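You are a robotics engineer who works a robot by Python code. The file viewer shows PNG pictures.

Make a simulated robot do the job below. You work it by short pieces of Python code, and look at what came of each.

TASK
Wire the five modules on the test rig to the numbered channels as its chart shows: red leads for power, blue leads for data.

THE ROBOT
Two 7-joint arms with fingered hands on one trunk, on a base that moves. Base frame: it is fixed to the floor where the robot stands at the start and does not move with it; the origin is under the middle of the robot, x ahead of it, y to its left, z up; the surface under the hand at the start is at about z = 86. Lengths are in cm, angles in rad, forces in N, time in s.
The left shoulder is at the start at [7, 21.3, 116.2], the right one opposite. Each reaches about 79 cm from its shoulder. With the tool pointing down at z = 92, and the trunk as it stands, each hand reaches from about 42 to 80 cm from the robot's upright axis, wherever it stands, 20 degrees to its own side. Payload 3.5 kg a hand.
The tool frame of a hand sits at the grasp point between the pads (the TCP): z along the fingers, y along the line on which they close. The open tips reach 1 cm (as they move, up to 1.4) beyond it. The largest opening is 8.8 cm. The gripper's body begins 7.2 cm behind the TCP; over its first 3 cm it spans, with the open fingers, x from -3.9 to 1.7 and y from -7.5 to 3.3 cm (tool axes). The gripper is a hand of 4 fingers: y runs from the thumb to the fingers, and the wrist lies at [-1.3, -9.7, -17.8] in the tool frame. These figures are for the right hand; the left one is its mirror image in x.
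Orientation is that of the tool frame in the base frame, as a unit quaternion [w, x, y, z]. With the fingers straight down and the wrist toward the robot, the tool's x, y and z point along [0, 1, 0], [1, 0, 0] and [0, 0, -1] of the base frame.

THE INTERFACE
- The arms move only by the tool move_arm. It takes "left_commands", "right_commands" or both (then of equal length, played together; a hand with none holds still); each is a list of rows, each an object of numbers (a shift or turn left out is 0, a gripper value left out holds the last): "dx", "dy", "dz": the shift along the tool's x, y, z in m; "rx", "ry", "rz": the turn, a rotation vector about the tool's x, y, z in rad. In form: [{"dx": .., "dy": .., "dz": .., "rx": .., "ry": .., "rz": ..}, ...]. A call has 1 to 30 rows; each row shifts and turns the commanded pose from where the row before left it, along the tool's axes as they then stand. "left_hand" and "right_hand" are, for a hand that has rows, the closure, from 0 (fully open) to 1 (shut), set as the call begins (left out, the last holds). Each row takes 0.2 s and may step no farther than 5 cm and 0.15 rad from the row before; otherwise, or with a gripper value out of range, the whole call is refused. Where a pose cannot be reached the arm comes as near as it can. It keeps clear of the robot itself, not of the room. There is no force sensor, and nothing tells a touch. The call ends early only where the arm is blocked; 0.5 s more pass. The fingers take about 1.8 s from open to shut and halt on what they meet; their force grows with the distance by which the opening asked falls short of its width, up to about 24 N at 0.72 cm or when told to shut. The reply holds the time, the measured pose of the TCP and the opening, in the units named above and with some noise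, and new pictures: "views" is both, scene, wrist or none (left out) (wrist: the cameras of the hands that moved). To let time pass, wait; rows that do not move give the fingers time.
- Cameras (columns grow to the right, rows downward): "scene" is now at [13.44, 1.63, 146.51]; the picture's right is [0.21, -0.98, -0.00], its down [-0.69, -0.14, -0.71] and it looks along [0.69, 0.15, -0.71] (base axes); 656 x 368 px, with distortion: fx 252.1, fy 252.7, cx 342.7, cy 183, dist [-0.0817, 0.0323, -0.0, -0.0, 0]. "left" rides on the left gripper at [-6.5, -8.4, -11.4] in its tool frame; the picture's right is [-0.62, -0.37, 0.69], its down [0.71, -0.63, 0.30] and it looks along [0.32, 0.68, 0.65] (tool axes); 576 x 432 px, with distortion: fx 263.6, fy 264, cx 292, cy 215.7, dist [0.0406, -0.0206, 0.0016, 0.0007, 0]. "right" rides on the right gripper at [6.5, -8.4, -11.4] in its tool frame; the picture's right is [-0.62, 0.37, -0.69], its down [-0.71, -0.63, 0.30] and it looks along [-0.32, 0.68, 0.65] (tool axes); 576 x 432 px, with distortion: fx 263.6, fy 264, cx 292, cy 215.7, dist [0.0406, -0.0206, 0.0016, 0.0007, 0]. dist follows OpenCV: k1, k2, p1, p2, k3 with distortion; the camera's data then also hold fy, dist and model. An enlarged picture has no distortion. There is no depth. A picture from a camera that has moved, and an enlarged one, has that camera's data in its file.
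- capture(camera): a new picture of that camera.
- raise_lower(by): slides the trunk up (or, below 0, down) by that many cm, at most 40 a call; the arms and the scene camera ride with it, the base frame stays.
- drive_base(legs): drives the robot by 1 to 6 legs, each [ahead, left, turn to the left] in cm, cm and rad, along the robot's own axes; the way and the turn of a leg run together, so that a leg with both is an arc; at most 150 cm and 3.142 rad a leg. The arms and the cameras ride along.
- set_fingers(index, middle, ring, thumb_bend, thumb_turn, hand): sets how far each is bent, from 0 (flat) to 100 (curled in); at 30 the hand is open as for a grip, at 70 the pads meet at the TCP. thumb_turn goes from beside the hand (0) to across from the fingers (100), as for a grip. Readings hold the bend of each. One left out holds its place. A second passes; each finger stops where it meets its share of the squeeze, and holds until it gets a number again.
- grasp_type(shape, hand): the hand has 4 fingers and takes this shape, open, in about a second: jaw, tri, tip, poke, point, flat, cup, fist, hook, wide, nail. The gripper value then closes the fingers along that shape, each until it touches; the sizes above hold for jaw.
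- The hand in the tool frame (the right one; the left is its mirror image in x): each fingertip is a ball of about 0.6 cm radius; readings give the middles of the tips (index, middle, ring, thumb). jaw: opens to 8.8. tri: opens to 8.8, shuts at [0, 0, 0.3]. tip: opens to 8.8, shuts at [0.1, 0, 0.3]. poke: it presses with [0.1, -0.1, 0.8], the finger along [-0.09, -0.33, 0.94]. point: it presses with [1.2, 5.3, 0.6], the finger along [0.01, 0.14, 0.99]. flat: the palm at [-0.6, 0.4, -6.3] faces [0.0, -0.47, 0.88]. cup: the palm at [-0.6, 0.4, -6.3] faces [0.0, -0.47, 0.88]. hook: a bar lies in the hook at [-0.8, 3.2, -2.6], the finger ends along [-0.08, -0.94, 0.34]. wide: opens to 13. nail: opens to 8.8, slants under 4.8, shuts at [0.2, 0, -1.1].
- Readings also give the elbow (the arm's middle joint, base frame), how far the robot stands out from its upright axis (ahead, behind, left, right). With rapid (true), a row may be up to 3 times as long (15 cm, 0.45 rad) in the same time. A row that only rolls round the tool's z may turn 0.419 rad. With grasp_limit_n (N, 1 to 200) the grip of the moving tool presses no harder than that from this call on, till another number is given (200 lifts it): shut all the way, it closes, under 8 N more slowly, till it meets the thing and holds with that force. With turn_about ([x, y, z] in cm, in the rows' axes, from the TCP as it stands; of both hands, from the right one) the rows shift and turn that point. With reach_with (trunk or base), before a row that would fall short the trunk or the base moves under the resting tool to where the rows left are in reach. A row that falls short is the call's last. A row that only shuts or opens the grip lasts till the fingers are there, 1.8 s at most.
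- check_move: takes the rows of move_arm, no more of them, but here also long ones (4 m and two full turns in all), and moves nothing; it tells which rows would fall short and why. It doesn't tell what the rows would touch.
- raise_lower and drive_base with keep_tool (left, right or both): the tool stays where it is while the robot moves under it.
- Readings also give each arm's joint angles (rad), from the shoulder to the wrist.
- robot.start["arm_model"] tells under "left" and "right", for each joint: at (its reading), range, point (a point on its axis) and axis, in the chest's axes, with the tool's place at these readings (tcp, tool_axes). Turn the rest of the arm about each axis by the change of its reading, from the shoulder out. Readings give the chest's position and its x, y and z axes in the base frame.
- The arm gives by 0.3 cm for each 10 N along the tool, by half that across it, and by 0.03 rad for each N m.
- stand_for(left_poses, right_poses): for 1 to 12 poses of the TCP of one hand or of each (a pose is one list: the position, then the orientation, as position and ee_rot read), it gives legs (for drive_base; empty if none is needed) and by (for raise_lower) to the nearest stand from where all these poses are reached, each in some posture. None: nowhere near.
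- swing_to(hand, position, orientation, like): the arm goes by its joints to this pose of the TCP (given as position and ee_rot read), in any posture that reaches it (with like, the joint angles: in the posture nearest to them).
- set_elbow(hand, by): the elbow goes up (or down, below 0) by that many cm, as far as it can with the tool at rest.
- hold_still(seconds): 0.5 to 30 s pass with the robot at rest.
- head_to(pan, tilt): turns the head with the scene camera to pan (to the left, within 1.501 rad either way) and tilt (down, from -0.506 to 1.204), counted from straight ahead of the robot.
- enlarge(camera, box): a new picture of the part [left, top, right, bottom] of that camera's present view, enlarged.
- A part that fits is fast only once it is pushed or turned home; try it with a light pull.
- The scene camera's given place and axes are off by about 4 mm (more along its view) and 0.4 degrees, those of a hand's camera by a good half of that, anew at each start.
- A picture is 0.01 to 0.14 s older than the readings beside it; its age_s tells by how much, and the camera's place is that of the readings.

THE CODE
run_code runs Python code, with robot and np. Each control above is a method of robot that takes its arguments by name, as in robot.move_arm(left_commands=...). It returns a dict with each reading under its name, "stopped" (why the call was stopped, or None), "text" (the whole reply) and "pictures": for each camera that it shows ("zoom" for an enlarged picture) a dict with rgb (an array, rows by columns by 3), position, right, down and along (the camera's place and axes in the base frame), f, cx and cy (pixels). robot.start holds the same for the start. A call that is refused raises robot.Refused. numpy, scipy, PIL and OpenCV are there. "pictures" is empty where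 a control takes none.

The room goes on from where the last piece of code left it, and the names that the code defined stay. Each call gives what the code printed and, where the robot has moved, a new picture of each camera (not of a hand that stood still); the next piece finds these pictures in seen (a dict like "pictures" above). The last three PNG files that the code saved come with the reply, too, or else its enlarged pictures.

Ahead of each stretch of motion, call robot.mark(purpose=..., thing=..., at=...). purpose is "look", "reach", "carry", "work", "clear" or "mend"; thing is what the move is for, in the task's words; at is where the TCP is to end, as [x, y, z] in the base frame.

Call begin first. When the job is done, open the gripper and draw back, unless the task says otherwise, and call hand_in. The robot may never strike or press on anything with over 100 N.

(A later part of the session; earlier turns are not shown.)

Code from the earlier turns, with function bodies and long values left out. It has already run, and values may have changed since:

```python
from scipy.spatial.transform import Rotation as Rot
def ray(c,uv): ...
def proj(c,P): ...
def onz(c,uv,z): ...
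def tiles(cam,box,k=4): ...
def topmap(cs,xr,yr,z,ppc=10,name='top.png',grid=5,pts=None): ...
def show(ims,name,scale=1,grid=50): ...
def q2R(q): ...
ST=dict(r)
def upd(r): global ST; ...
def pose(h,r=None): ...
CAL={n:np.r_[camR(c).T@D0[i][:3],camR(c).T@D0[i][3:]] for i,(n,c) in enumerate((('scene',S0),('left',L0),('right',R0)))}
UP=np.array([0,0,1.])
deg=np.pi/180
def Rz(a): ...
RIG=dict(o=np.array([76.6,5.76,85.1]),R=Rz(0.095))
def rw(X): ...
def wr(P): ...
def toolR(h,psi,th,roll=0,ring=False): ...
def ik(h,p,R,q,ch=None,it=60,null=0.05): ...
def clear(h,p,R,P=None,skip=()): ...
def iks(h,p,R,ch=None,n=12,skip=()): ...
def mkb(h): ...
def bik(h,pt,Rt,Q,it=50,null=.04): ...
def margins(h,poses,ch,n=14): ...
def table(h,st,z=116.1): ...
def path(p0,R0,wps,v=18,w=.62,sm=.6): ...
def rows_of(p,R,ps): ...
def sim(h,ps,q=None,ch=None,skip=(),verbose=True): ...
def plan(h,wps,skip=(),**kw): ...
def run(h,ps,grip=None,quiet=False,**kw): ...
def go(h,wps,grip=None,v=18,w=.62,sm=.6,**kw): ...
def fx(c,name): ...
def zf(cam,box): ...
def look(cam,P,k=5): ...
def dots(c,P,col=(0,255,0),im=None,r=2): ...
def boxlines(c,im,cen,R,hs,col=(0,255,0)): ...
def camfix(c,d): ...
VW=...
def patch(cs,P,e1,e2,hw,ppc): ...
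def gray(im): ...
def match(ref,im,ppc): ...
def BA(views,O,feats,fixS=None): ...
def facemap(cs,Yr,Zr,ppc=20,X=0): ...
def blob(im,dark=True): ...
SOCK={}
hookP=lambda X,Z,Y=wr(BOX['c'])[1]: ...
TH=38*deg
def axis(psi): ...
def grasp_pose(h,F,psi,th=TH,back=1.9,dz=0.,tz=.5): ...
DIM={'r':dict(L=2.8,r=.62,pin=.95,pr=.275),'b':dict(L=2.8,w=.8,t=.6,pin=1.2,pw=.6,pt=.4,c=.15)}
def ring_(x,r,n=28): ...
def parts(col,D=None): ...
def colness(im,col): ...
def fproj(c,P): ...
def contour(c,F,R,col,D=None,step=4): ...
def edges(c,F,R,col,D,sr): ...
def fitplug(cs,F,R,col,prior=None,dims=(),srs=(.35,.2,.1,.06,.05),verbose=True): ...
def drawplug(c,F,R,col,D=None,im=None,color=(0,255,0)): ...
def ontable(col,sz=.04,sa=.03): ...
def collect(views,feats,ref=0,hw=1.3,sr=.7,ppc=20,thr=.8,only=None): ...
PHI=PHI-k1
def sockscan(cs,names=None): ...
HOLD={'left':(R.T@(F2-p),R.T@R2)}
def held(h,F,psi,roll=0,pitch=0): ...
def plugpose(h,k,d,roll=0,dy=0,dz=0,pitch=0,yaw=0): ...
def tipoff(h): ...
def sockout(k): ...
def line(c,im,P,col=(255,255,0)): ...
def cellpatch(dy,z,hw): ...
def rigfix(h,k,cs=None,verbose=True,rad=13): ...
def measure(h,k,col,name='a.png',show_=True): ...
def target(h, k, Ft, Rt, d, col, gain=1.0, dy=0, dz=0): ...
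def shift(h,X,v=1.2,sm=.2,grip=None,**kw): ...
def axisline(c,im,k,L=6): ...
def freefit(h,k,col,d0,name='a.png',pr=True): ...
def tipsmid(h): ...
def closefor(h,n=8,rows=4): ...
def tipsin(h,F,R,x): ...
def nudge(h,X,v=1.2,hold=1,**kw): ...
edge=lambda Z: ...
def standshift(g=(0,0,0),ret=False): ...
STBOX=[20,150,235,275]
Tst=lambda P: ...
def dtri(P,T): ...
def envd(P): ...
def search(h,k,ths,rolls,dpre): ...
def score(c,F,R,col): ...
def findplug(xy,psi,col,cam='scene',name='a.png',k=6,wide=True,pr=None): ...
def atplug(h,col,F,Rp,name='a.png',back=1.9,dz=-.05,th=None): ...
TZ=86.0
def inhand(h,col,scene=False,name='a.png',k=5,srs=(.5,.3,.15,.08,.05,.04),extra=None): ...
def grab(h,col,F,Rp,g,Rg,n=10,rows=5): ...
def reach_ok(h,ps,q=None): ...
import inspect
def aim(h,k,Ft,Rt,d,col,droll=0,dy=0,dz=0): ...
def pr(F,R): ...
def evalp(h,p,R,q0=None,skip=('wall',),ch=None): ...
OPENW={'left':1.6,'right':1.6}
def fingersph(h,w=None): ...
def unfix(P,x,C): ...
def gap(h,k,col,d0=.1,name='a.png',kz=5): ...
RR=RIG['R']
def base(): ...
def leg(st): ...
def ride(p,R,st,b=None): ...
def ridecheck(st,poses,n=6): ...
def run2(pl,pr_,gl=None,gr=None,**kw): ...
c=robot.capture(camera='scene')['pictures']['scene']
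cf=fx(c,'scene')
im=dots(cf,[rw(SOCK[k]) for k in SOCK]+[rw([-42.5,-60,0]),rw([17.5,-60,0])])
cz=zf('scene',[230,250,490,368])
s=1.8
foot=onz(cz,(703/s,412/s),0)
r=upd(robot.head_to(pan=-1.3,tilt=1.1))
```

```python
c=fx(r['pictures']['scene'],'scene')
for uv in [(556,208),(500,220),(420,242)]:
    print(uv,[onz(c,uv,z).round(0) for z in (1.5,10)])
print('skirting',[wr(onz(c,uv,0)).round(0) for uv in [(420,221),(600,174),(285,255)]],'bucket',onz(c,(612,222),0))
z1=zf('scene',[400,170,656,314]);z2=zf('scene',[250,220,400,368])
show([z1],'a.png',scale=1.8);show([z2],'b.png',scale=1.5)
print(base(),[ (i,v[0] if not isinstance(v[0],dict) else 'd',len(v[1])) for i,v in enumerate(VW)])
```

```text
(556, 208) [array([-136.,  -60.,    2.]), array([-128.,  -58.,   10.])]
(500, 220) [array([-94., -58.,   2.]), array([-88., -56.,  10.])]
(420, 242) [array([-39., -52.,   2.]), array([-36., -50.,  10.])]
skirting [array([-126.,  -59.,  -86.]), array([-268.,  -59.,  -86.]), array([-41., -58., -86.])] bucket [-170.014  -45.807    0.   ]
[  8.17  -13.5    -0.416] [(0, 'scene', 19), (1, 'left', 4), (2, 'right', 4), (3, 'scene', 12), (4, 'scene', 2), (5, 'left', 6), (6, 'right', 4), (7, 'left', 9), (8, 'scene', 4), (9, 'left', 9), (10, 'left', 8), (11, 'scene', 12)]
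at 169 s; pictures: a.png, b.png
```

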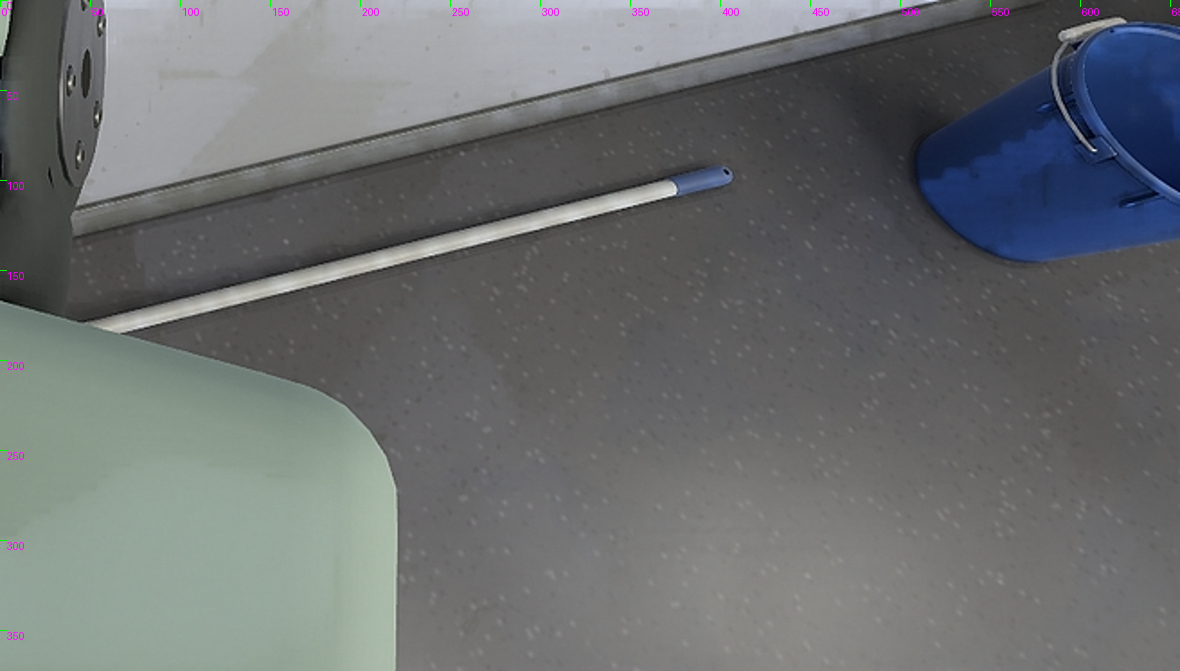

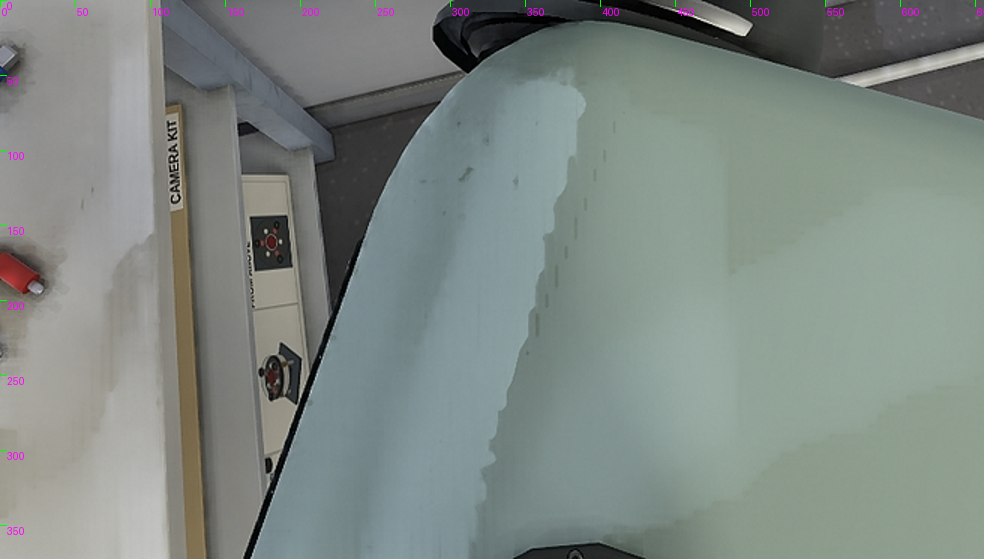

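```python
robot.mark(purpose='look',thing='the rig and the leads',at=[float(v) for v in pose('left')[0]])
r=upd(robot.head_to(pan=.3,tilt=.85))
WT={'R':np.eye(3),'t':np.zeros(3)}
def pose(h,r=None):
    r=r or ST;return WT['R']@np.array(r[h+'_position'],float)+WT['t'],WT['R']@q2R(r[h+'_ee_rot'])
def chest(r=None):
    r=r or ST;R=np.array(r['chest axes'],float).T;u,_,vt=np.linalg.svd(R);return WT['R']@np.array(r['chest position'],float)+WT['t'],WT['R']@u@vt
def base():
    b=np.array(ST['robot x, y, heading'],float);p=WT['R']@[b[0],b[1],0]+WT['t'];return np.array([p[0],p[1],b[2]+np.arctan2(WT['R'][1,0],WT['R'][0,0])])
def fx(c,name):
    raw=c.get('raw',c)
    if 'WT' not in raw: raw['WT']=dict(WT)
    c2=camfix(raw,CAL[name]);W=raw['WT']
    c2['position']=W['R']@c2['position']+W['t']
    for k in ('right','down','along'): c2[k]=W['R']@c2[k]
    return c2
for v in VW:
    for c in v[1]: c.get('raw',c).setdefault('WT',dict(WT))
def rereg(shift,ang,C):
    D=Rz(ang);C=np.array([C[0],C[1],0.]);WT['R']=D@WT['R'];WT['t']=D@(WT['t']-C)+C+[shift[0],shift[1],0]
def mark(purpose,thing,p): robot.mark(purpose=purpose,thing=thing,at=[round(float(v),1) for v in WT['R'].T@(np.array(p,float)-WT['t'])])
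ap,x=rigfix('left','4P',rad=20,verbose=False);print(x[:3]@RIG['R'],x[3:]/deg)
# the same through the scene camera, on the untouched pile
ref=[fx(c,'scene') for c in VW[11][1]+VW[3][1]]
cs2=[fx(c,'scene') for c in tiles('scene',[330,140,520,290],4)]
for nm,xy,a,col in [('B1a',(66.9,-6.8),-8,'b'),('B3a',(52.3,-47.6),-130,'b'),('B4a',(87.2,-43.8),-25,'b'),('R4a',(69.6,-21.5),85,'r')]:
    F,R,ps_=findplug(xy,a*deg,col,name='c.png')
ref0=[fx(c,'scene') for c in VW[0][1]]
for xy in [(53,-47),(86,-43),(69.5,-23),(89,-29.4),(46,-30.7),(65.3,-10.8)]:
    P=np.array([*xy,86.8]);d,s=match(patch(ref0,P,np.array([1.,0,0]),np.array([0,1.,0]),2.5,12),patch(cs2,P,np.array([1.,0,0]),np.array([0,1.,0]),4,12),12);print(xy,d,s)
```

```text
[-0.032 -0.013  0.142] [0.049 0.023 0.001]
fit b F [66.966 -7.132 86.621] yaw -8.5 pitch 0.8 roll -2.3 n [40] {}
 score [0.93 0.05]
fit b F [ 52.179 -47.661  86.605] yaw -129.3 pitch 0.0 roll -0.2 n [47] {}
 score [0.97 0.06]
fit b F [ 86.815 -43.662  86.615] yaw -26.7 pitch 0.6 roll -1.6 n [27] {}
 score [0.94 0.07]
fit r F [ 69.485 -21.474  86.668] yaw 84.3 pitch 0.7 roll 0.0 n [41] {}
 score [0.89 0.06]
(53, -47) [0.023 0.126] 0.7425014
(86, -43) [-0.013  0.083] 0.75740796
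(69.5, -23) [ 0.013 -0.009] 0.6619402
(89, -29.4) [ 0.204 -0.078] 0.6909603
(46, -30.7) [ 0.062 -0.003] 0.832699
(65.3, -10.8) [ 0.054 -0.072] 0.8349401
at 171 s; pictures: scene, c.png
```

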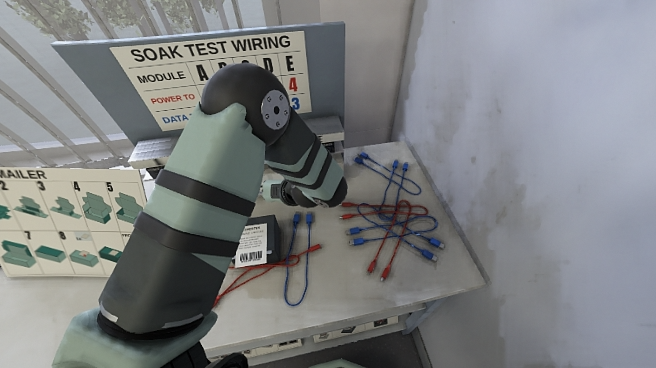

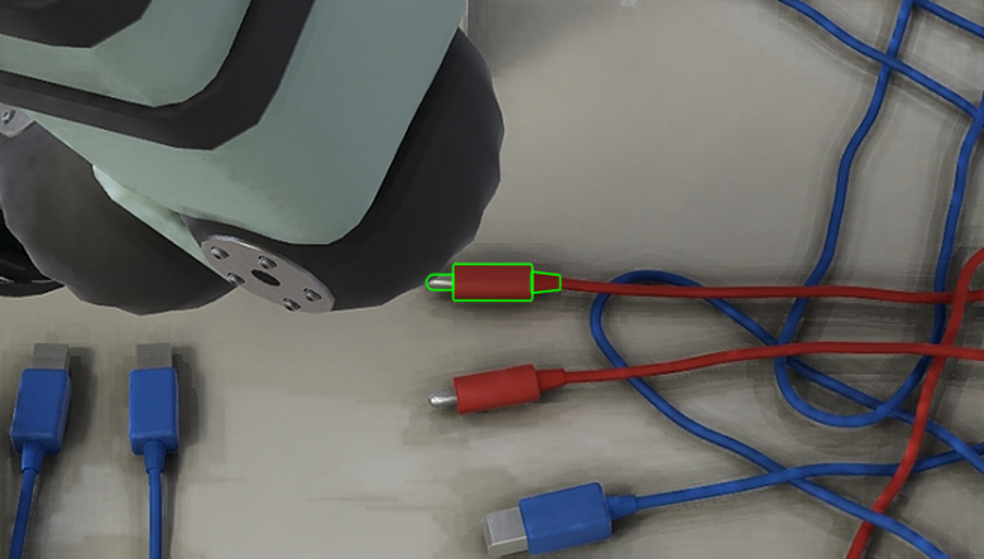

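```python
Fb,Rb,psi=findplug((66.96,-7.13),-8.5*deg,'b',wide=False)
g,Rg=grasp_pose('left',Fb,psi,TH,back=1.7,dz=0,tz=.33)
OPENW['left']=3.2
print(evalp('left',g,Rg))
ps=plan('left',[(g+UP*6+RR@[.5,.3,0],Rg,14),(g+UP*1.7,Rg,7)])
mark('reach','blue lead plug',g)
r=run('left',ps,grip=.63)
F2,R2,g,Rg=atplug('left','b',Fb,Rb,back=1.7,dz=.05)
c=look('left',[F2-R2[:,0]*.7],5)
F,R,D=fitplug([c,look('scene',[F2],6)][:1],F2,R2,'b',prior=ontable('b',.04,.03),dims=('L','t','pin','pw','pt'),srs=(.15,.08,.05,.04))
show([drawplug(c,F,R,'b',D),c['rgb']],'b.png',scale=1.3)
```

```text
fit b F [66.957 -7.136 86.628] yaw -8.5 pitch 1.1 roll -2.3 n [35] {}
 score [0.91 0.04]
(np.float64(0.0024358653633653436), 0.2793086733106106, {'rig': (11.2, 40), 'board': (30.7, 32), 'table': (0.4, 46), 'box': (0.9, 41)}, array([ 1.8  , -0.122,  0.277,  1.744,  1.11 ,  0.154,  2.282]))
sim rows 9 err 0.00 margin 0.31 q [ 1.84 -0.08  0.33  1.78  1.16  0.16  2.26] elbow [ 48. -11. 127.] {'rig': (8.3, 40, 0), 'board': (26.8, 41, 0), 'table': (2.1, 46, 8), 'wall': (35.7, 49, 8), 'box': (0.8, 41, 5)}
check: every row is in reach
left fingertips at the last pose, as now bent (base frame): [[65.5, -5.3, 88.3], [62.0, -6.8, 91.2], [60.5, -6.9, 90.8], [64.9, -8.7, 88.3]]
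t 172.7 left [65.08 -6.83 88.51] err [ 0.01  0.03 -0.08] [-0.1 -0.1  0.1] open 3.14 q [ 1.86 -0.13  0.27  1.81  1.1   0.14  2.3 ] chest z 122.2
fit b F [66.849 -7.245 86.677] yaw -9.5 pitch 1.0 roll -0.9 n [80] {}
 score [0.74 0.01] tips in plug frame [[-1.6, 2.24, 1.73], [-1.64, -2.27, 1.67]] move [-0.11 -0.1  -1.58] [0.8 0.1 0.7]
fit b F [66.857 -7.229 86.637] yaw -9.5 pitch 1.1 roll -0.4 n [102] {'L': np.float64(2.797), 't': np.float64(0.614), 'pin': np.float64(1.2), 'pw': np.float64(0.6), 'pt': np.float64(0.4)}
at 173 s; pictures: scene, left, a.png, b.png
```

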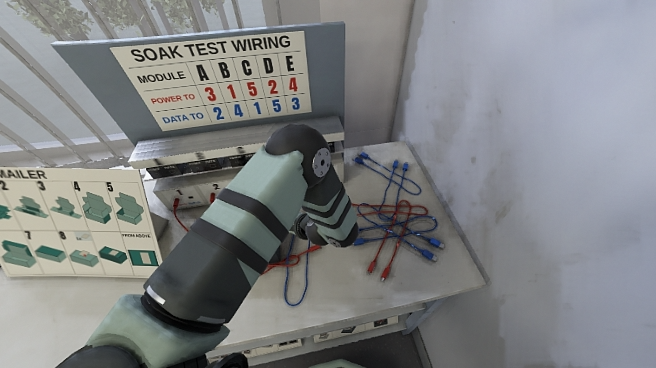

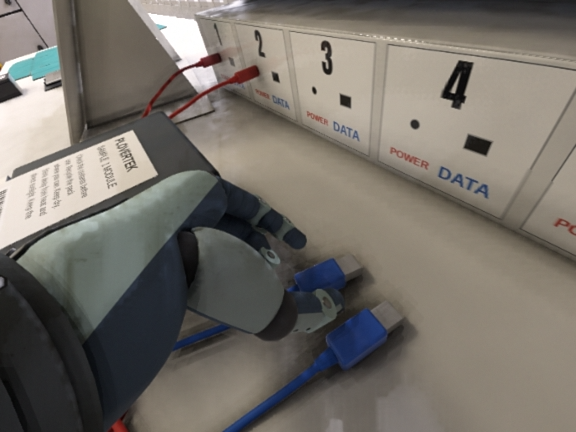

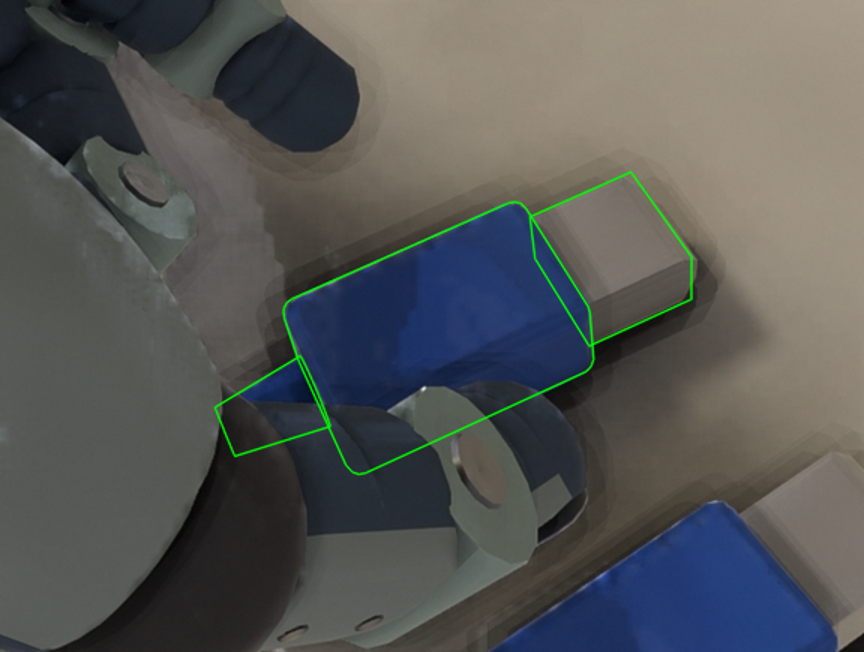

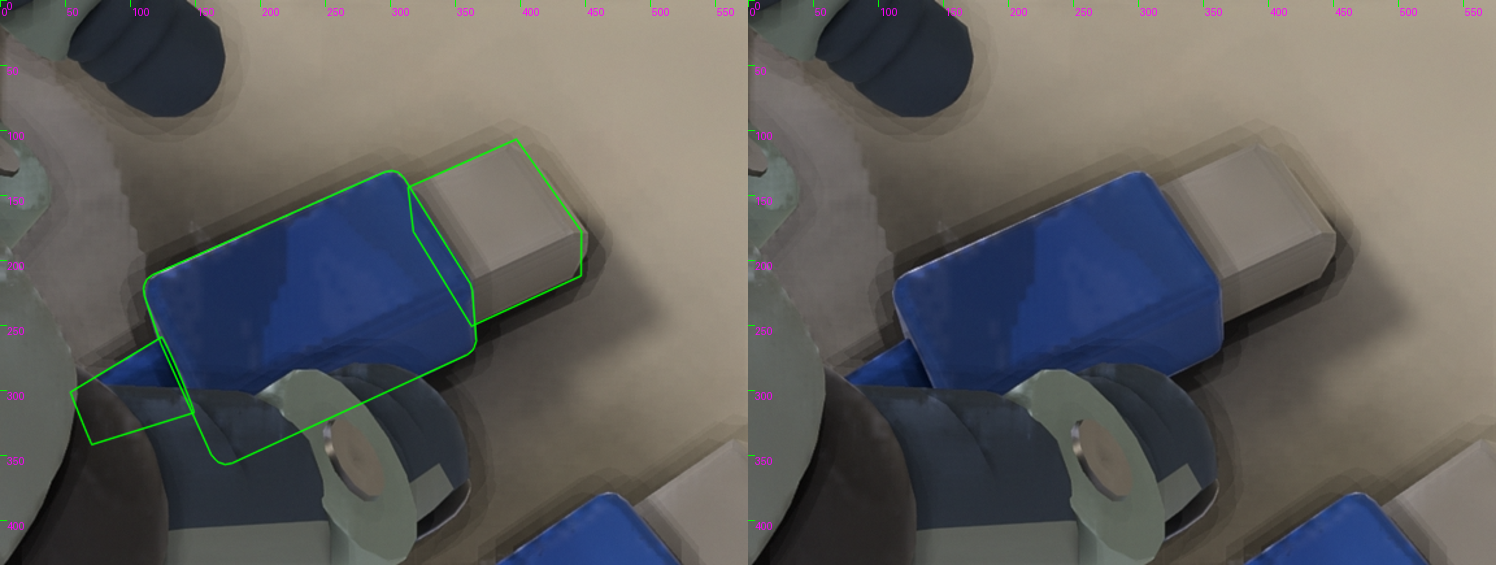

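```python
DIM['b']['pin']=1.3
def pick(h,col,F,Rp,g,Rg,n,pre=None,rows=5,v=3):
    p,R=pose(h);run(h,path(p,R,[(g,Rg)],v=v,sm=.2),grip=pre,quiet=True)
    print(' down err',(pose(h)[0]-g).round(2))
    closefor(h,n,rows)
    p,R=pose(h);HOLD[h]=(R.T@(F-p),R.T@Rp);z=Rp[2,0];inhand(h,col,srs=(.4,.2,.1,.05),extra=lambda F,R:[(R[2,0]-z)/.025]);print(tipoff(h))
pick('left','b',F2,R2,g,Rg,10,pre=.68)
```

```text
down err [-0.12 -0.06  0.02]
t 175.4 open 1.38 [-0.17  1.06  0.31 -0.09 -1.43  0.19]
 in tool [-1.406 -0.108  1.364] [-0.795 -0.014  0.607] was [-1.43   0.104  1.45 ] [-0.799 -0.004  0.602] tips [-0.17  1.06  0.31 -0.09 -1.43  0.19] score [0.73 0.  ]
[[-1.64, 1.14, 0.09], [-1.74, -1.35, 0.14]]
at 177 s; pictures: scene, left, a.png
```

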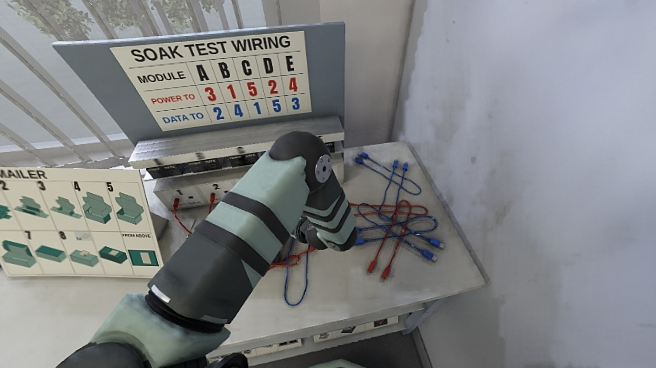

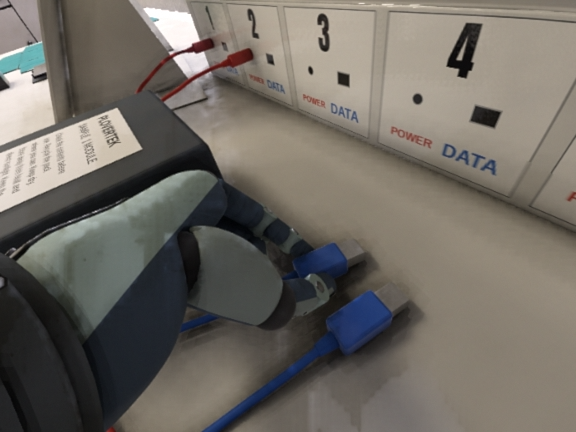

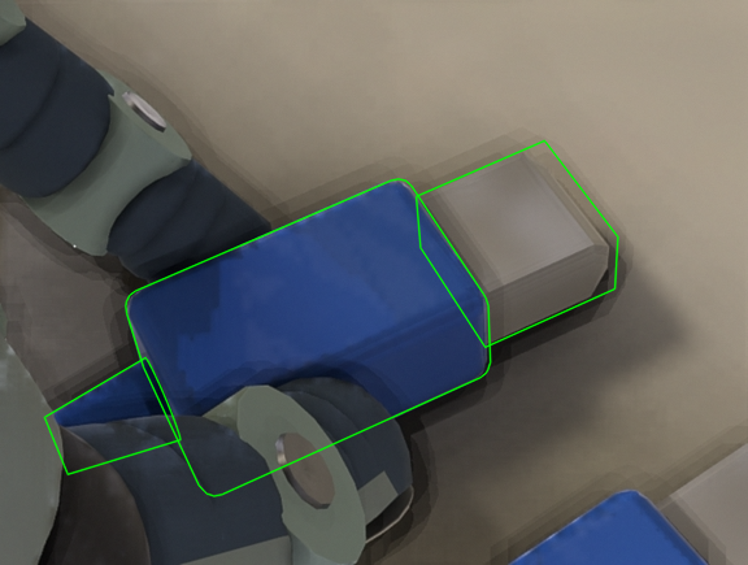

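```python
DIM['b']['pin']=1.25;OPENW['left']=1.5
p,Rc=pose('left')
pe,Re=plugpose('left','1D',2.3,0,dy=-.1)
wps=[(p+UP*2.5+RR@[.8,-.2,0],Rc,8),(rw([-7.5,-8,10]),held('left',Fb,PHI-6*deg)[1],14),(rw([-5.5,3,11]),Re),(rw([-5,15,9.5]),Re,14),(pe+UP*1.2+RR@[-.3,-.4,0],Re,9),(pe,Re,4)]
ps=plan('left',wps,v=16);print(clear('left',*plugpose('left','1D',0,0)))
```

```text
sim rows 21 err 0.00 margin 0.28 q [ 2.07  0.58 -0.22  1.76  0.71  0.4   1.76] elbow [ 51.   9. 131.] {'rig': (3.8, 36, 20), 'board': (3.9, 11, 18), 'table': (0.6, 46, 0), 'wall': (35.8, 49, 1), 'box': (0.9, 46, 4)}
check: every row is in reach
left fingertips at the last pose, as now bent (base frame): [[70.0, 26.1, 91.2], [66.3, 24.5, 94.9], [64.8, 24.1, 94.5], [70.2, 23.8, 91.3]]
{'rig': (1.5, 36), 'board': (4.7, 41), 'table': (4.9, 46), 'wall': (68.1, 0), 'box': (7.0, 20)}
at 178 s; pictures: scene
```

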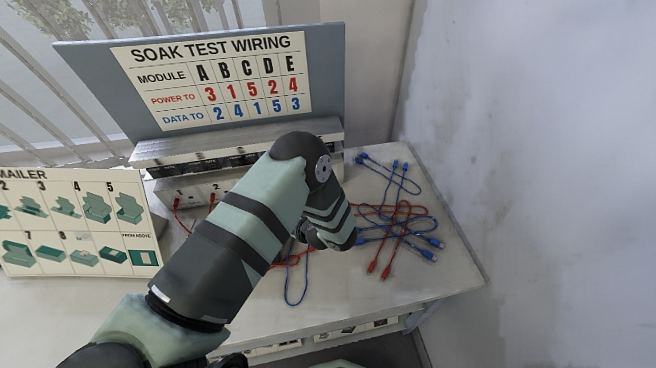

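```python
mark('carry','blue lead plug to channel 1 data',pe)
r=run('left',ps)
Ft,Rt=measure('left','1D','b')
```

```text
t 183.1 left [69.84 25.1  91.46] err [ 0.29 -0.04  0.14] [-0.   0.2  0.2] open 0.0 q [ 2.08  0.57 -0.23  1.77  0.7   0.4   1.76] chest z 122.17
 rigfix n 7 shift(rig) [ 0.072  0.222 -0.01 ] rot [-0.117  0.018 -0.042] resid [0.   0.02 0.02 0.   0.01 0.   0.02]
 in tool [-1.432 -0.095  1.33 ] [-0.795 -0.     0.607] was [-1.406 -0.108  1.364] [-0.795 -0.014  0.607] tips [-0.05  0.23  0.33 -0.01 -0.52  0.19] score [0. 0.]
 front [-1.944  0.03   0.146] tip [-0.694  0.043  0.141] yaw 0.6 pitch -0.2 roll 0.0 tips [[-1.71, 0.33, -0.04], [-1.82, -0.42, 0.04]]
at 183 s; pictures: scene, left, a.png
```

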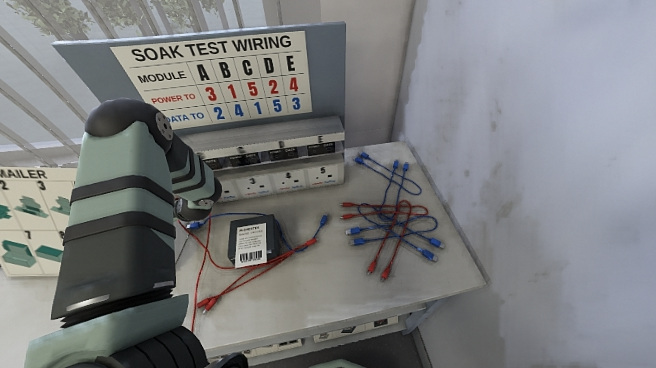

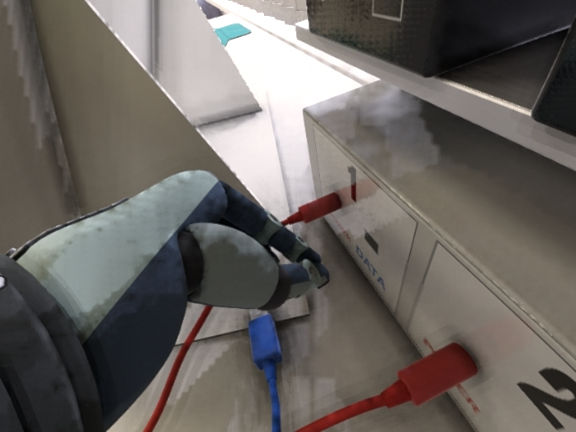

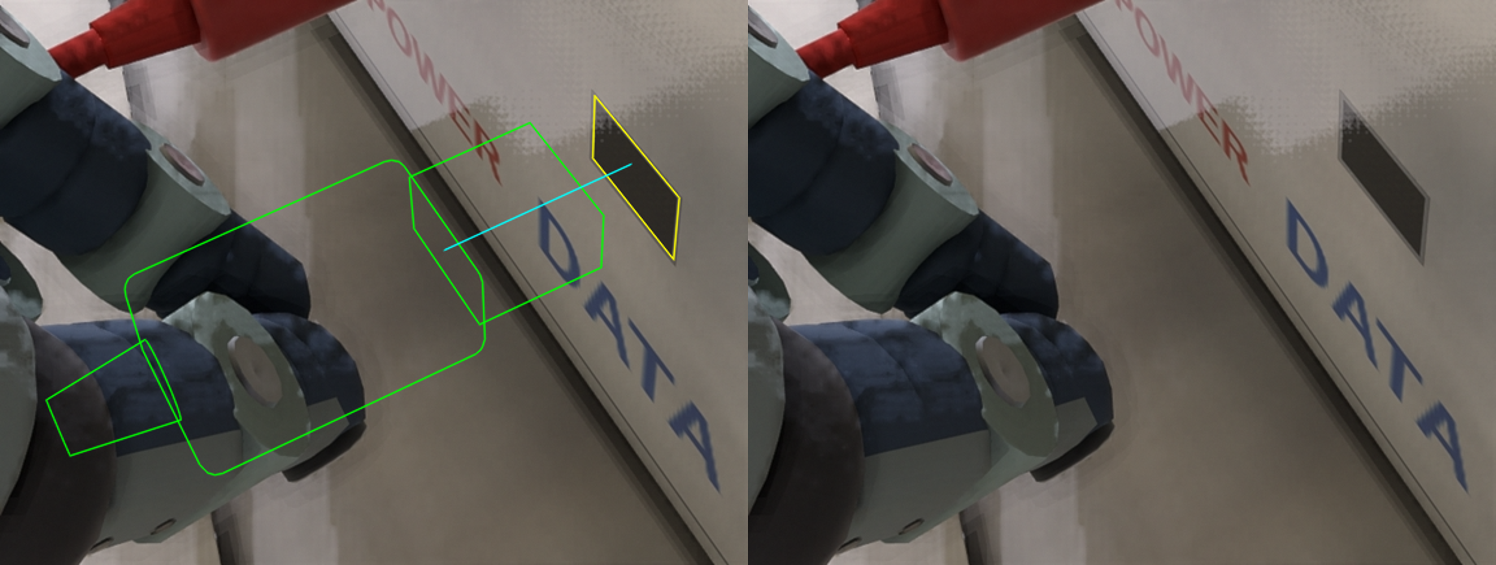

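```python
def bench(xr=(34,76),yr=(-24,26),ppc=22,k=6,name='top.png',z=86.3):
    c=fx(robot.capture(camera='scene')['pictures']['scene'],'scene')
    u=proj(c,[[x,y,z] for x in xr for y in yr]);lo=np.maximum(u.min(0),0);hi=np.minimum(u.max(0),[656,368])
    cs=[fx(c,'scene') for c in tiles('scene',[lo[0],lo[1],hi[0],hi[1]],k)]
    topmap(cs,xr,yr,z,ppc=ppc,name=name);return cs
cs=bench()
show([zf('left',[200,288,392,432])],'a.png',scale=1.4)
```

```text
at 183 s; pictures: top.png, a.png
```

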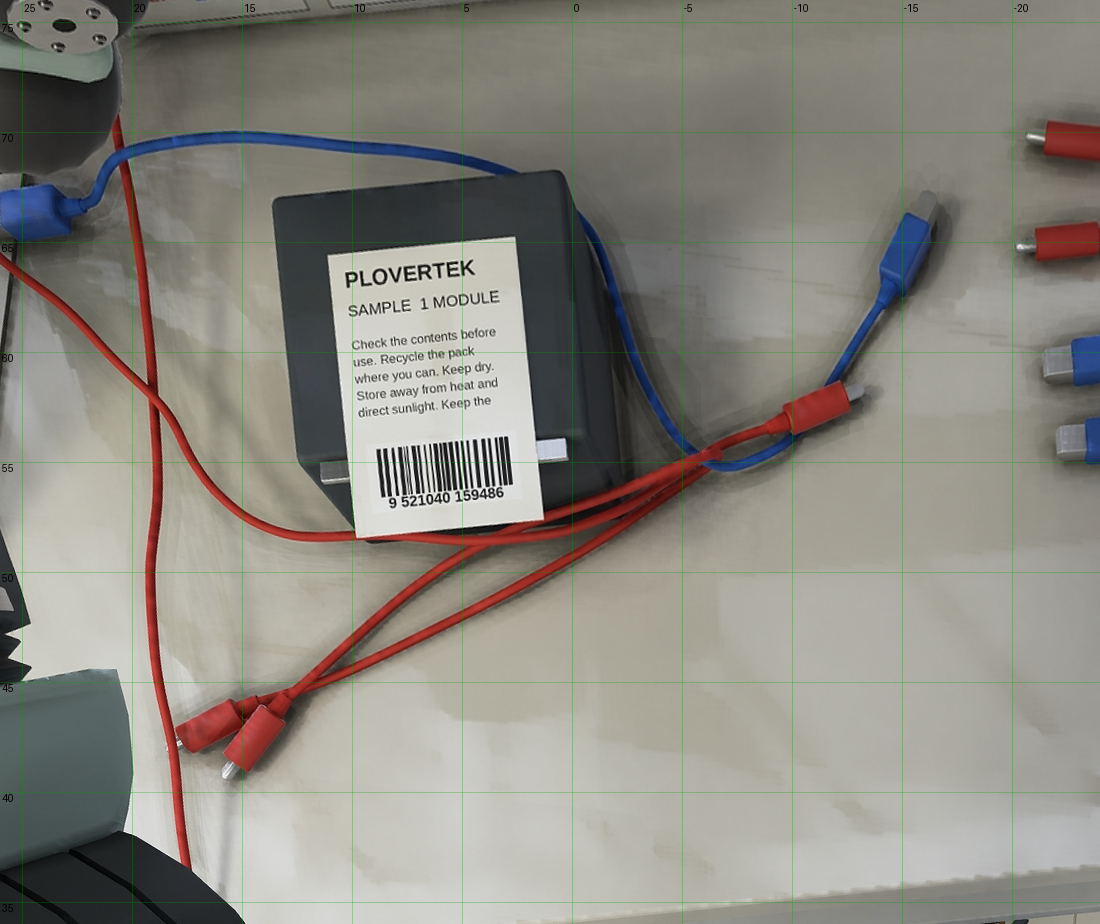

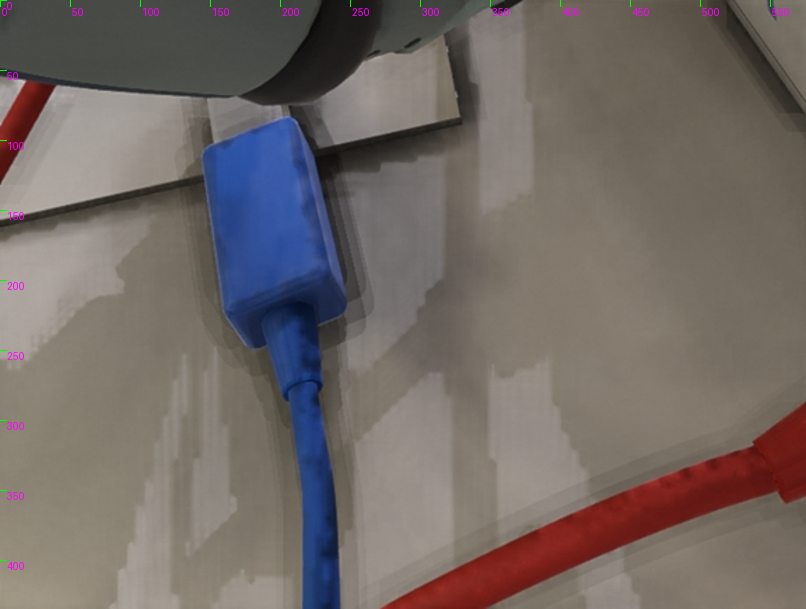

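```python
ap,x=rigfix('left','1D');c=ap(zf('left',[200,288,392,432]));cl=c
csn=look('scene',[np.array([66,24.5,87])],6)
best=None
for z in (1.0,1.5):
  for pit in (-10,-25):
    a=onz(c,(250/1.4,140/1.4),TZ+z);R0=Rz(PHI+88*deg)@Rot.from_euler('y',-pit*deg).as_matrix()
    F,R,_=fitplug([c],a,R0,'b',srs=(.6,.4,.25,.15,.08,.05,.04),verbose=False)
    s=score(c,F,R,'b');Rr=RR.T@R
    print(wr(F).round(2),'yaw %.1f pitch %.1f roll %.1f'%(np.arctan2(Rr[1,0],Rr[0,0])/deg,np.arcsin(Rr[2,0])/deg,np.arctan2(Rr[2,1],Rr[2,2])/deg),np.round(s,2))
    if best is None or s[0]-s[1]>best[0]: best=(s[0]-s[1],F,R)
F,R,_=fitplug([c,csn],best[1],best[2],'b',srs=(.25,.15,.08,.05,.04));Rr=RR.T@R;print(wr(F))
show([drawplug(c,F,R,'b'),drawplug(csn,F,R,'b')],'a.png',scale=1.2)
```

```text
rigfix n 7 shift(rig) [ 0.073  0.222 -0.01 ] rot [-0.12   0.02  -0.043] resid [0.   0.02 0.02 0.   0.01 0.   0.02]
[-8.05 20.33  0.97] yaw 85.4 pitch -9.1 roll -1.6 [0.95 0.04]
[-8.05 20.34  0.97] yaw 85.3 pitch -8.6 roll -1.7 [0.95 0.04]
[-8.05 20.34  0.95] yaw 85.3 pitch -8.7 roll -1.7 [0.96 0.04]
[-8.05 20.33  0.97] yaw 85.4 pitch -9.2 roll -1.5 [0.95 0.04]
fit b F [65.707 25.243 86.986] yaw 91.0 pitch -8.5 roll -2.2 n [108, 40] {}
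[-8.059 20.37   0.896]
at 183 s; pictures: a.png
```

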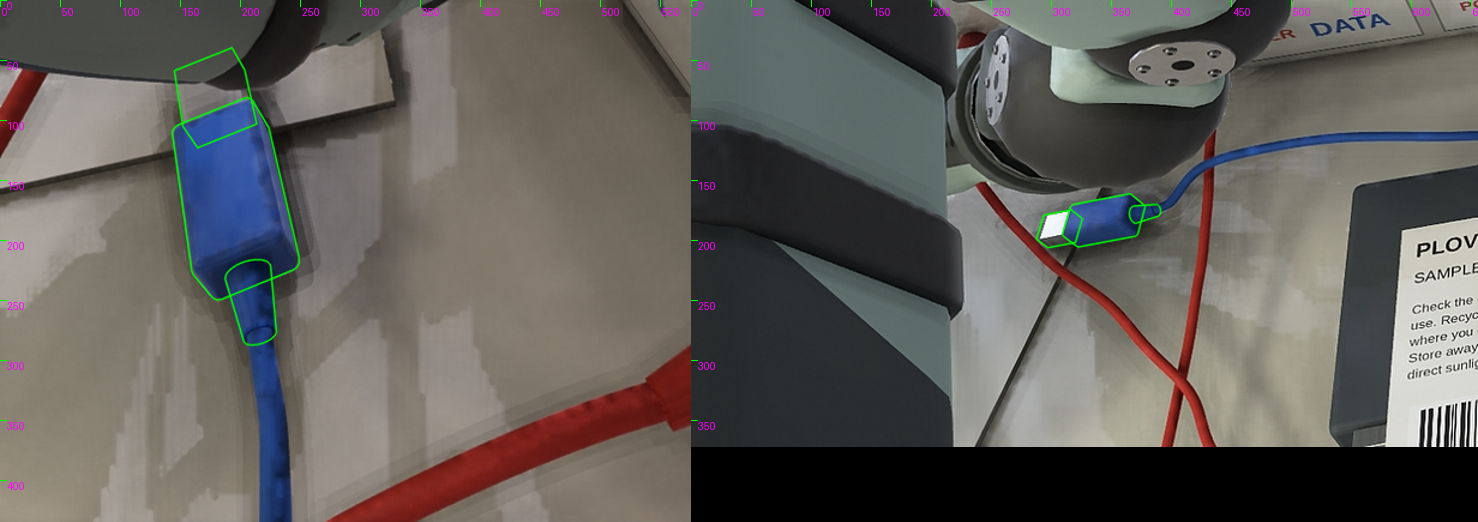

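```python
FB,RB=F,R
OPENW['left']=3.0
G=FB-RB[:,0]*1.6;print(wr(G))
res_=[]
for yw in (50,60,70,80):
  for th in (30,38):
    for ro in (0,-10,-20):
        Rg=toolR('left',PHI+yw*deg,th*deg,ro*deg);g=G-Rg@[0,0,.33]
        ps_=path(*pose('left'),[(g,Rg)],v=20,w=1.5);q=np.array(ST['left_joint angles'])
        for p_,R_ in ps_: q,e,P=ik('left',p_,R_,q,it=25,null=.1)
        e,m,cl,q=evalp('left',g,Rg,q0=q,skip=('wall','table'))
        print(yw,th,ro,round(e,2),round(m,2),cl,q.round(2))
```

```text
[-8.192 18.794  1.132]
50 30 0 0.0 0.41 {'rig': (-0.9, 36), 'board': (8.0, 33), 'box': (2.7, 17)} [ 1.74  0.47  0.02  1.2   1.05 -0.55  2.12]
50 30 -10 0.0 0.47 {'rig': (1.1, 36), 'board': (7.2, 33), 'box': (3.2, 17)} [ 1.88  0.61  0.08  1.39  0.99 -0.34  2.22]
50 30 -20 0.0 0.54 {'rig': (3.3, 36), 'board': (6.5, 33), 'box': (4.0, 19)} [ 2.01  0.75  0.09  1.54  0.93 -0.14  2.28]
50 38 0 0.0 0.36 {'rig': (0.4, 36), 'board': (8.4, 33), 'box': (1.2, 16)} [ 1.7   0.43  0.04  1.22  1.11 -0.46  2.25]
50 38 -10 0.0 0.41 {'rig': (2.3, 36), 'board': (7.6, 33), 'box': (1.5, 16)} [ 1.83  0.57  0.11  1.4   1.05 -0.25  2.36]
50 38 -20 0.0 0.46 {'rig': (4.5, 36), 'board': (7.0, 36), 'box': (2.5, 17)} [ 1.94  0.7   0.14  1.55  1.   -0.06  2.43]
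60 30 0 0.0 0.38 {'rig': (-1.9, 36), 'board': (8.6, 41), 'box': (3.8, 15)} [ 1.64  0.43 -0.02  0.99  1.09 -0.79  2.13]
60 30 -10 0.0 0.42 {'rig': (0.4, 36), 'board': (7.8, 33), 'box': (3.7, 17)} [ 1.81  0.59  0.1   1.24  1.04 -0.51  2.27]
60 30 -20 0.0 0.48 {'rig': (2.8, 36), 'board': (6.7, 36), 'box': (3.8, 17)} [ 1.95  0.73  0.15  1.43  0.99 -0.27  2.37]
60 38 0 0.0 0.33 {'rig': (-0.9, 36), 'board': (8.7, 41), 'box': (2.2, 15)} [ 1.6   0.39 -0.01  1.    1.14 -0.72  2.23]
60 38 -10 0.0 0.36 {'rig': (1.4, 36), 'board': (8.3, 33), 'box': (2.1, 15)} [ 1.76  0.53  0.12  1.23  1.1  -0.45  2.39]
60 38 -20 0.0 0.41 {'rig': (3.8, 36), 'board': (7.2, 36), 'box': (2.2, 17)} [ 1.88  0.68  0.19  1.42  1.06 -0.21  2.5 ]
70 30 0 0.0 0.38 {'rig': (-2.6, 36), 'board': (8.9, 41), 'box': (5.1, 15)} [ 1.5   0.39 -0.14  0.74  1.09 -1.11  2.14]
70 30 -10 0.0 0.38 {'rig': (-0.2, 36), 'board': (8.4, 33), 'box': (4.5, 15)} [ 1.73  0.56  0.1   1.06  1.09 -0.7   2.3 ]
70 30 -20 0.0 0.42 {'rig': (2.5, 36), 'board': (6.7, 36), 'box': (4.2, 15)} [ 1.88  0.71  0.2   1.3   1.05 -0.41  2.44]
70 38 0 0.0 0.33 {'rig': (-1.9, 36), 'board': (9.1, 41), 'box': (3.8, 13)} [ 1.44  0.33 -0.17  0.72  1.14 -1.08  2.22]
70 38 -10 0.0 0.32 {'rig': (0.5, 36), 'board': (9.0, 41), 'box': (3.1, 15)} [ 1.66  0.49  0.1   1.02  1.14 -0.67  2.4 ]
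70 38 -20 0.0 0.35 {'rig': (3.1, 36), 'board': (7.3, 36), 'box': (2.6, 15)} [ 1.8   0.64  0.23  1.26  1.12 -0.37  2.56]
80 30 0 0.0 0.49 {'rig': (-3.6, 0), 'board': (9.3, 41), 'box': (6.6, 32)} [ 1.37  0.38 -0.33  0.52  0.94 -1.47  2.3 ]
80 30 -10 0.0 0.34 {'rig': (-0.9, 0), 'board': (9.1, 33), 'box': (5.7, 15)} [ 1.61  0.51  0.06  0.84  1.13 -0.93  2.32]
80 30 -20 0.0 0.36 {'rig': (2.1, 0), 'board': (6.6, 36), 'box': (4.8, 15)} [ 1.8   0.69  0.24  1.14  1.1  -0.55  2.5 ]
80 38 0 0.0 0.45 {'rig': (-3.2, 0), 'board': (9.6, 41), 'box': (5.4, 50)} [ 1.31  0.33 -0.42  0.49  0.94 -1.5   2.4 ]
80 38 -10 0.0 0.29 {'rig': (-0.8, 0), 'board': (9.5, 41), 'box': (4.5, 13)} [ 1.52  0.43  0.01  0.76  1.18 -0.97  2.38]
80 38 -20 0.0 0.3 {'rig': (1.9, 0), 'board': (7.4, 36), 'box': (3.6, 13)} [ 1.72  0.6   0.24  1.07  1.17 -0.56  2.58]
at 183 s; pictures: none, as the robot has not moved
```

```python
Gm=unfix(G,x,c['position']-x[:3])
Rg=toolR('left',PHI+74*deg,34*deg,-17*deg);g=Gm-Rg@[0,0,.33]
p,Rc=pose('left')
ps=plan('left',[(p+RR@[-3.5,-.3,1.2],toolR('left',PHI+22*deg,36*deg,-9*deg),8),(g+UP*4.5,toolR('left',PHI+62*deg,34*deg,-17*deg)),(g+UP*1.9,Rg,5)],skip=('wall',))
print(clear('left',g,Rg))
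mark('mend','dropped blue plug',g)
r=run('left',ps,grip=.66)
c=look('left',[G],4)
F2,R2,_=fitplug([c],unfix(FB,x,cl['position']-x[:3]),RB,'b',prior=lambda F,R:[(F[2]-FB[2])/.1,(R[2,0]-RB[2,0])/.03],srs=(.5,.3,.15,.08,.05))
print(score(c,F2,R2,'b'));o=tipsin('left',F2,R2,np.zeros(6));show([drawplug(c,F2,R2,'b')],'a.png',scale=1.4)
```

```text
sim rows 15 err 0.00 margin 0.37 q [ 1.85  0.6   0.13  1.21  1.09 -0.57  2.5 ] elbow [ 52.   9. 126.] {'rig': (1.9, 36, 13), 'board': (4.0, 11, 0), 'table': (2.4, 46, 14), 'box': (5.0, 15, 13)}
check: every row is in reach
left fingertips at the last pose, as now bent (base frame): [[65.4, 23.6, 89.1], [64.5, 20.6, 92.3], [64.5, 19.1, 92.1], [66.1, 23.3, 89.3]]
{'rig': (1.9, 36), 'board': (7.8, 36), 'table': (0.5, 46), 'wall': (64.5, 0), 'box': (3.7, 15)}
t 186.3 left [65.59 23.25 89.5 ] err [ 0.02 -0.05  0.09] [0.2 0.  0.4] open 2.61 q [ 1.87  0.6   0.11  1.25  1.07 -0.56  2.52] chest z 122.22
Traceback (most recent call last):
  File "code124", line 9, in <module>
    F2,R2,_=fitplug([c],unfix(FB,x,cl['position']-x[:3]),RB,'b',prior=lambda F,R:[(F[2]-FB[2])/.1,(R[2,0]-RB[2,0])/.03],srs=(.5,.3,.15,.08,.05))
                                   ~~^^^^^^^^^^^^
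KeyError: 'position'
at 186 s; pictures: scene, left, 677_zoom.png
```

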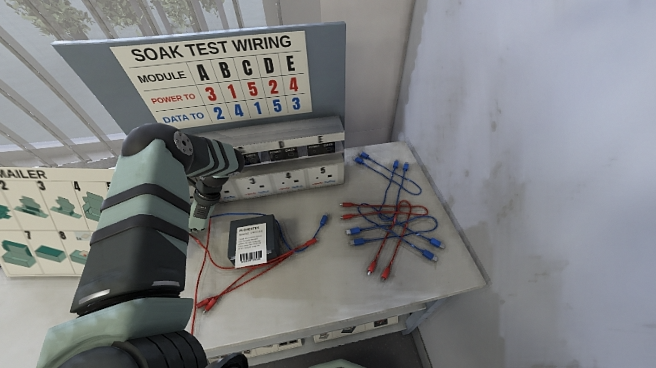

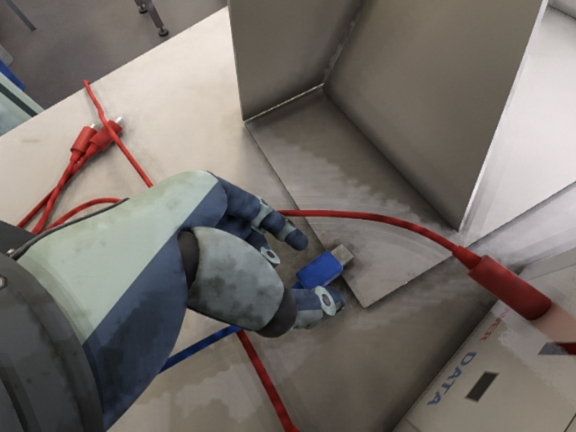

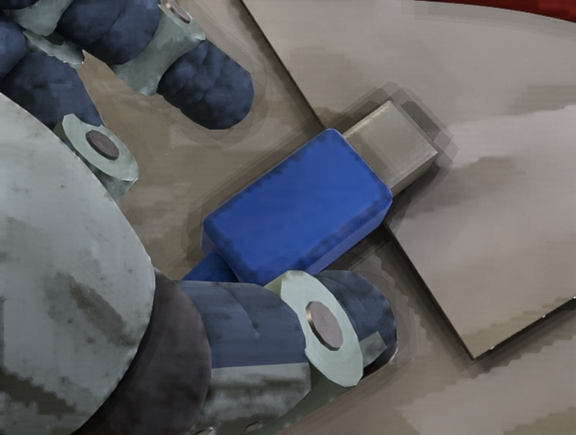

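```python
F2,R2,_=fitplug([c],FB+(Gm-G),RB,'b',prior=lambda F,R:[(F[2]-FB[2])/.1,(R[2,0]-RB[2,0])/.04],srs=(.5,.3,.15,.08,.05))
print(wr(F2),score(c,F2,R2,'b'));o=tipsin('left',F2,R2,np.zeros(6));show([drawplug(c,F2,R2,'b')],'a.png',scale=1.4)
```

```text
fit b F [65.775 25.132 86.977] yaw 91.2 pitch -8.9 roll -1.2 n [83] {}
[-8.002 20.253  0.887] (np.float64(0.7932893431664295), np.float64(0.0005398110661268556))
 tips in plug frame [[-1.41, 2.03, 1.43], [-2.58, -1.98, 2.54]]
at 186 s; pictures: a.png
```

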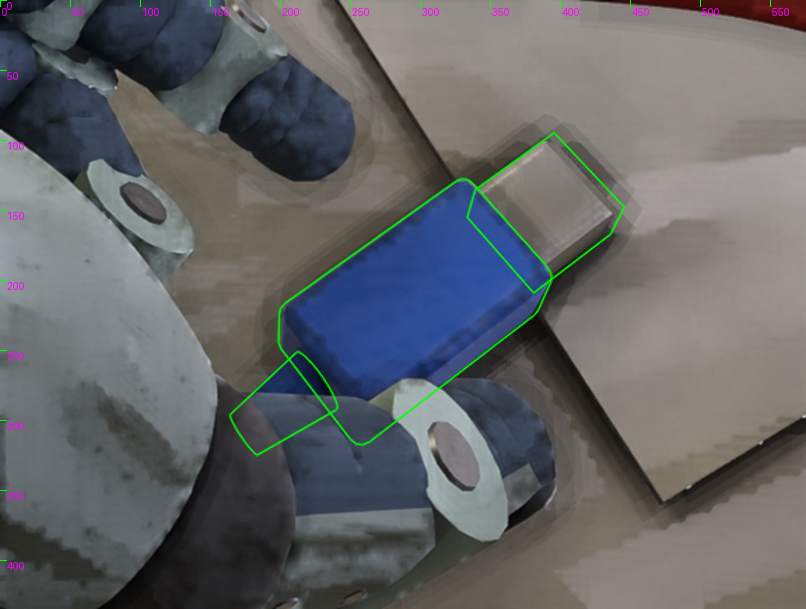

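```python
p,Rc=pose('left');g=p+R2@(np.array([-1.65,0,0])-o.mean(0))
run('left',path(p,Rc,[(g,Rc)],v=3,sm=.2),grip=.69)
closefor('left',14,6)
p,Rc=pose('left');c=look('left',[F2-R2[:,0]*.8],5)
best=None
for dy_ in (0,-6,-11):
  for ro in (0,-8,-16):
    R0=R2@Rot.from_euler('zx',[dy_*deg,ro*deg]).as_matrix();G0=F2-R2[:,0]*1.65
    F3,R3,_=fitplug([c],G0+R0[:,0]*1.65,R0,'b',srs=(.3,.15,.08,.05),verbose=False);s=score(c,F3,R3,'b')
    if best is None or s[0]-s[1]>best[0]: best=(s[0]-s[1],F3,R3)
_,F3,R3=best;HOLD['left']=(Rc.T@(F3-p),Rc.T@R3);print(HOLD['left']);print(tipoff('left'))
show([drawplug(c,F3,R3,'b'),c['rgb']],'a.png',scale=1.3)
```

```text
t 187.7 left [65.58 23.38 87.49] err [-0.08  0.09  0.01] [0. 0. 0.] open 2.52 q [ 1.8   0.6   0.13  1.2   1.04 -0.56  2.53] chest z 122.22
t 189.7 open 0.72 [-0.15  1.19  0.43  0.04 -1.28  0.27]
(array([-1.341,  0.012,  1.395]), array([[-0.875,  0.023, -0.484],
       [-0.018,  0.997,  0.081],
       [ 0.485,  0.08 , -0.871]]))
[[-1.53, 1.12, 0.36], [-1.73, -1.35, 0.21]]
at 190 s; pictures: scene, left, a.png
```

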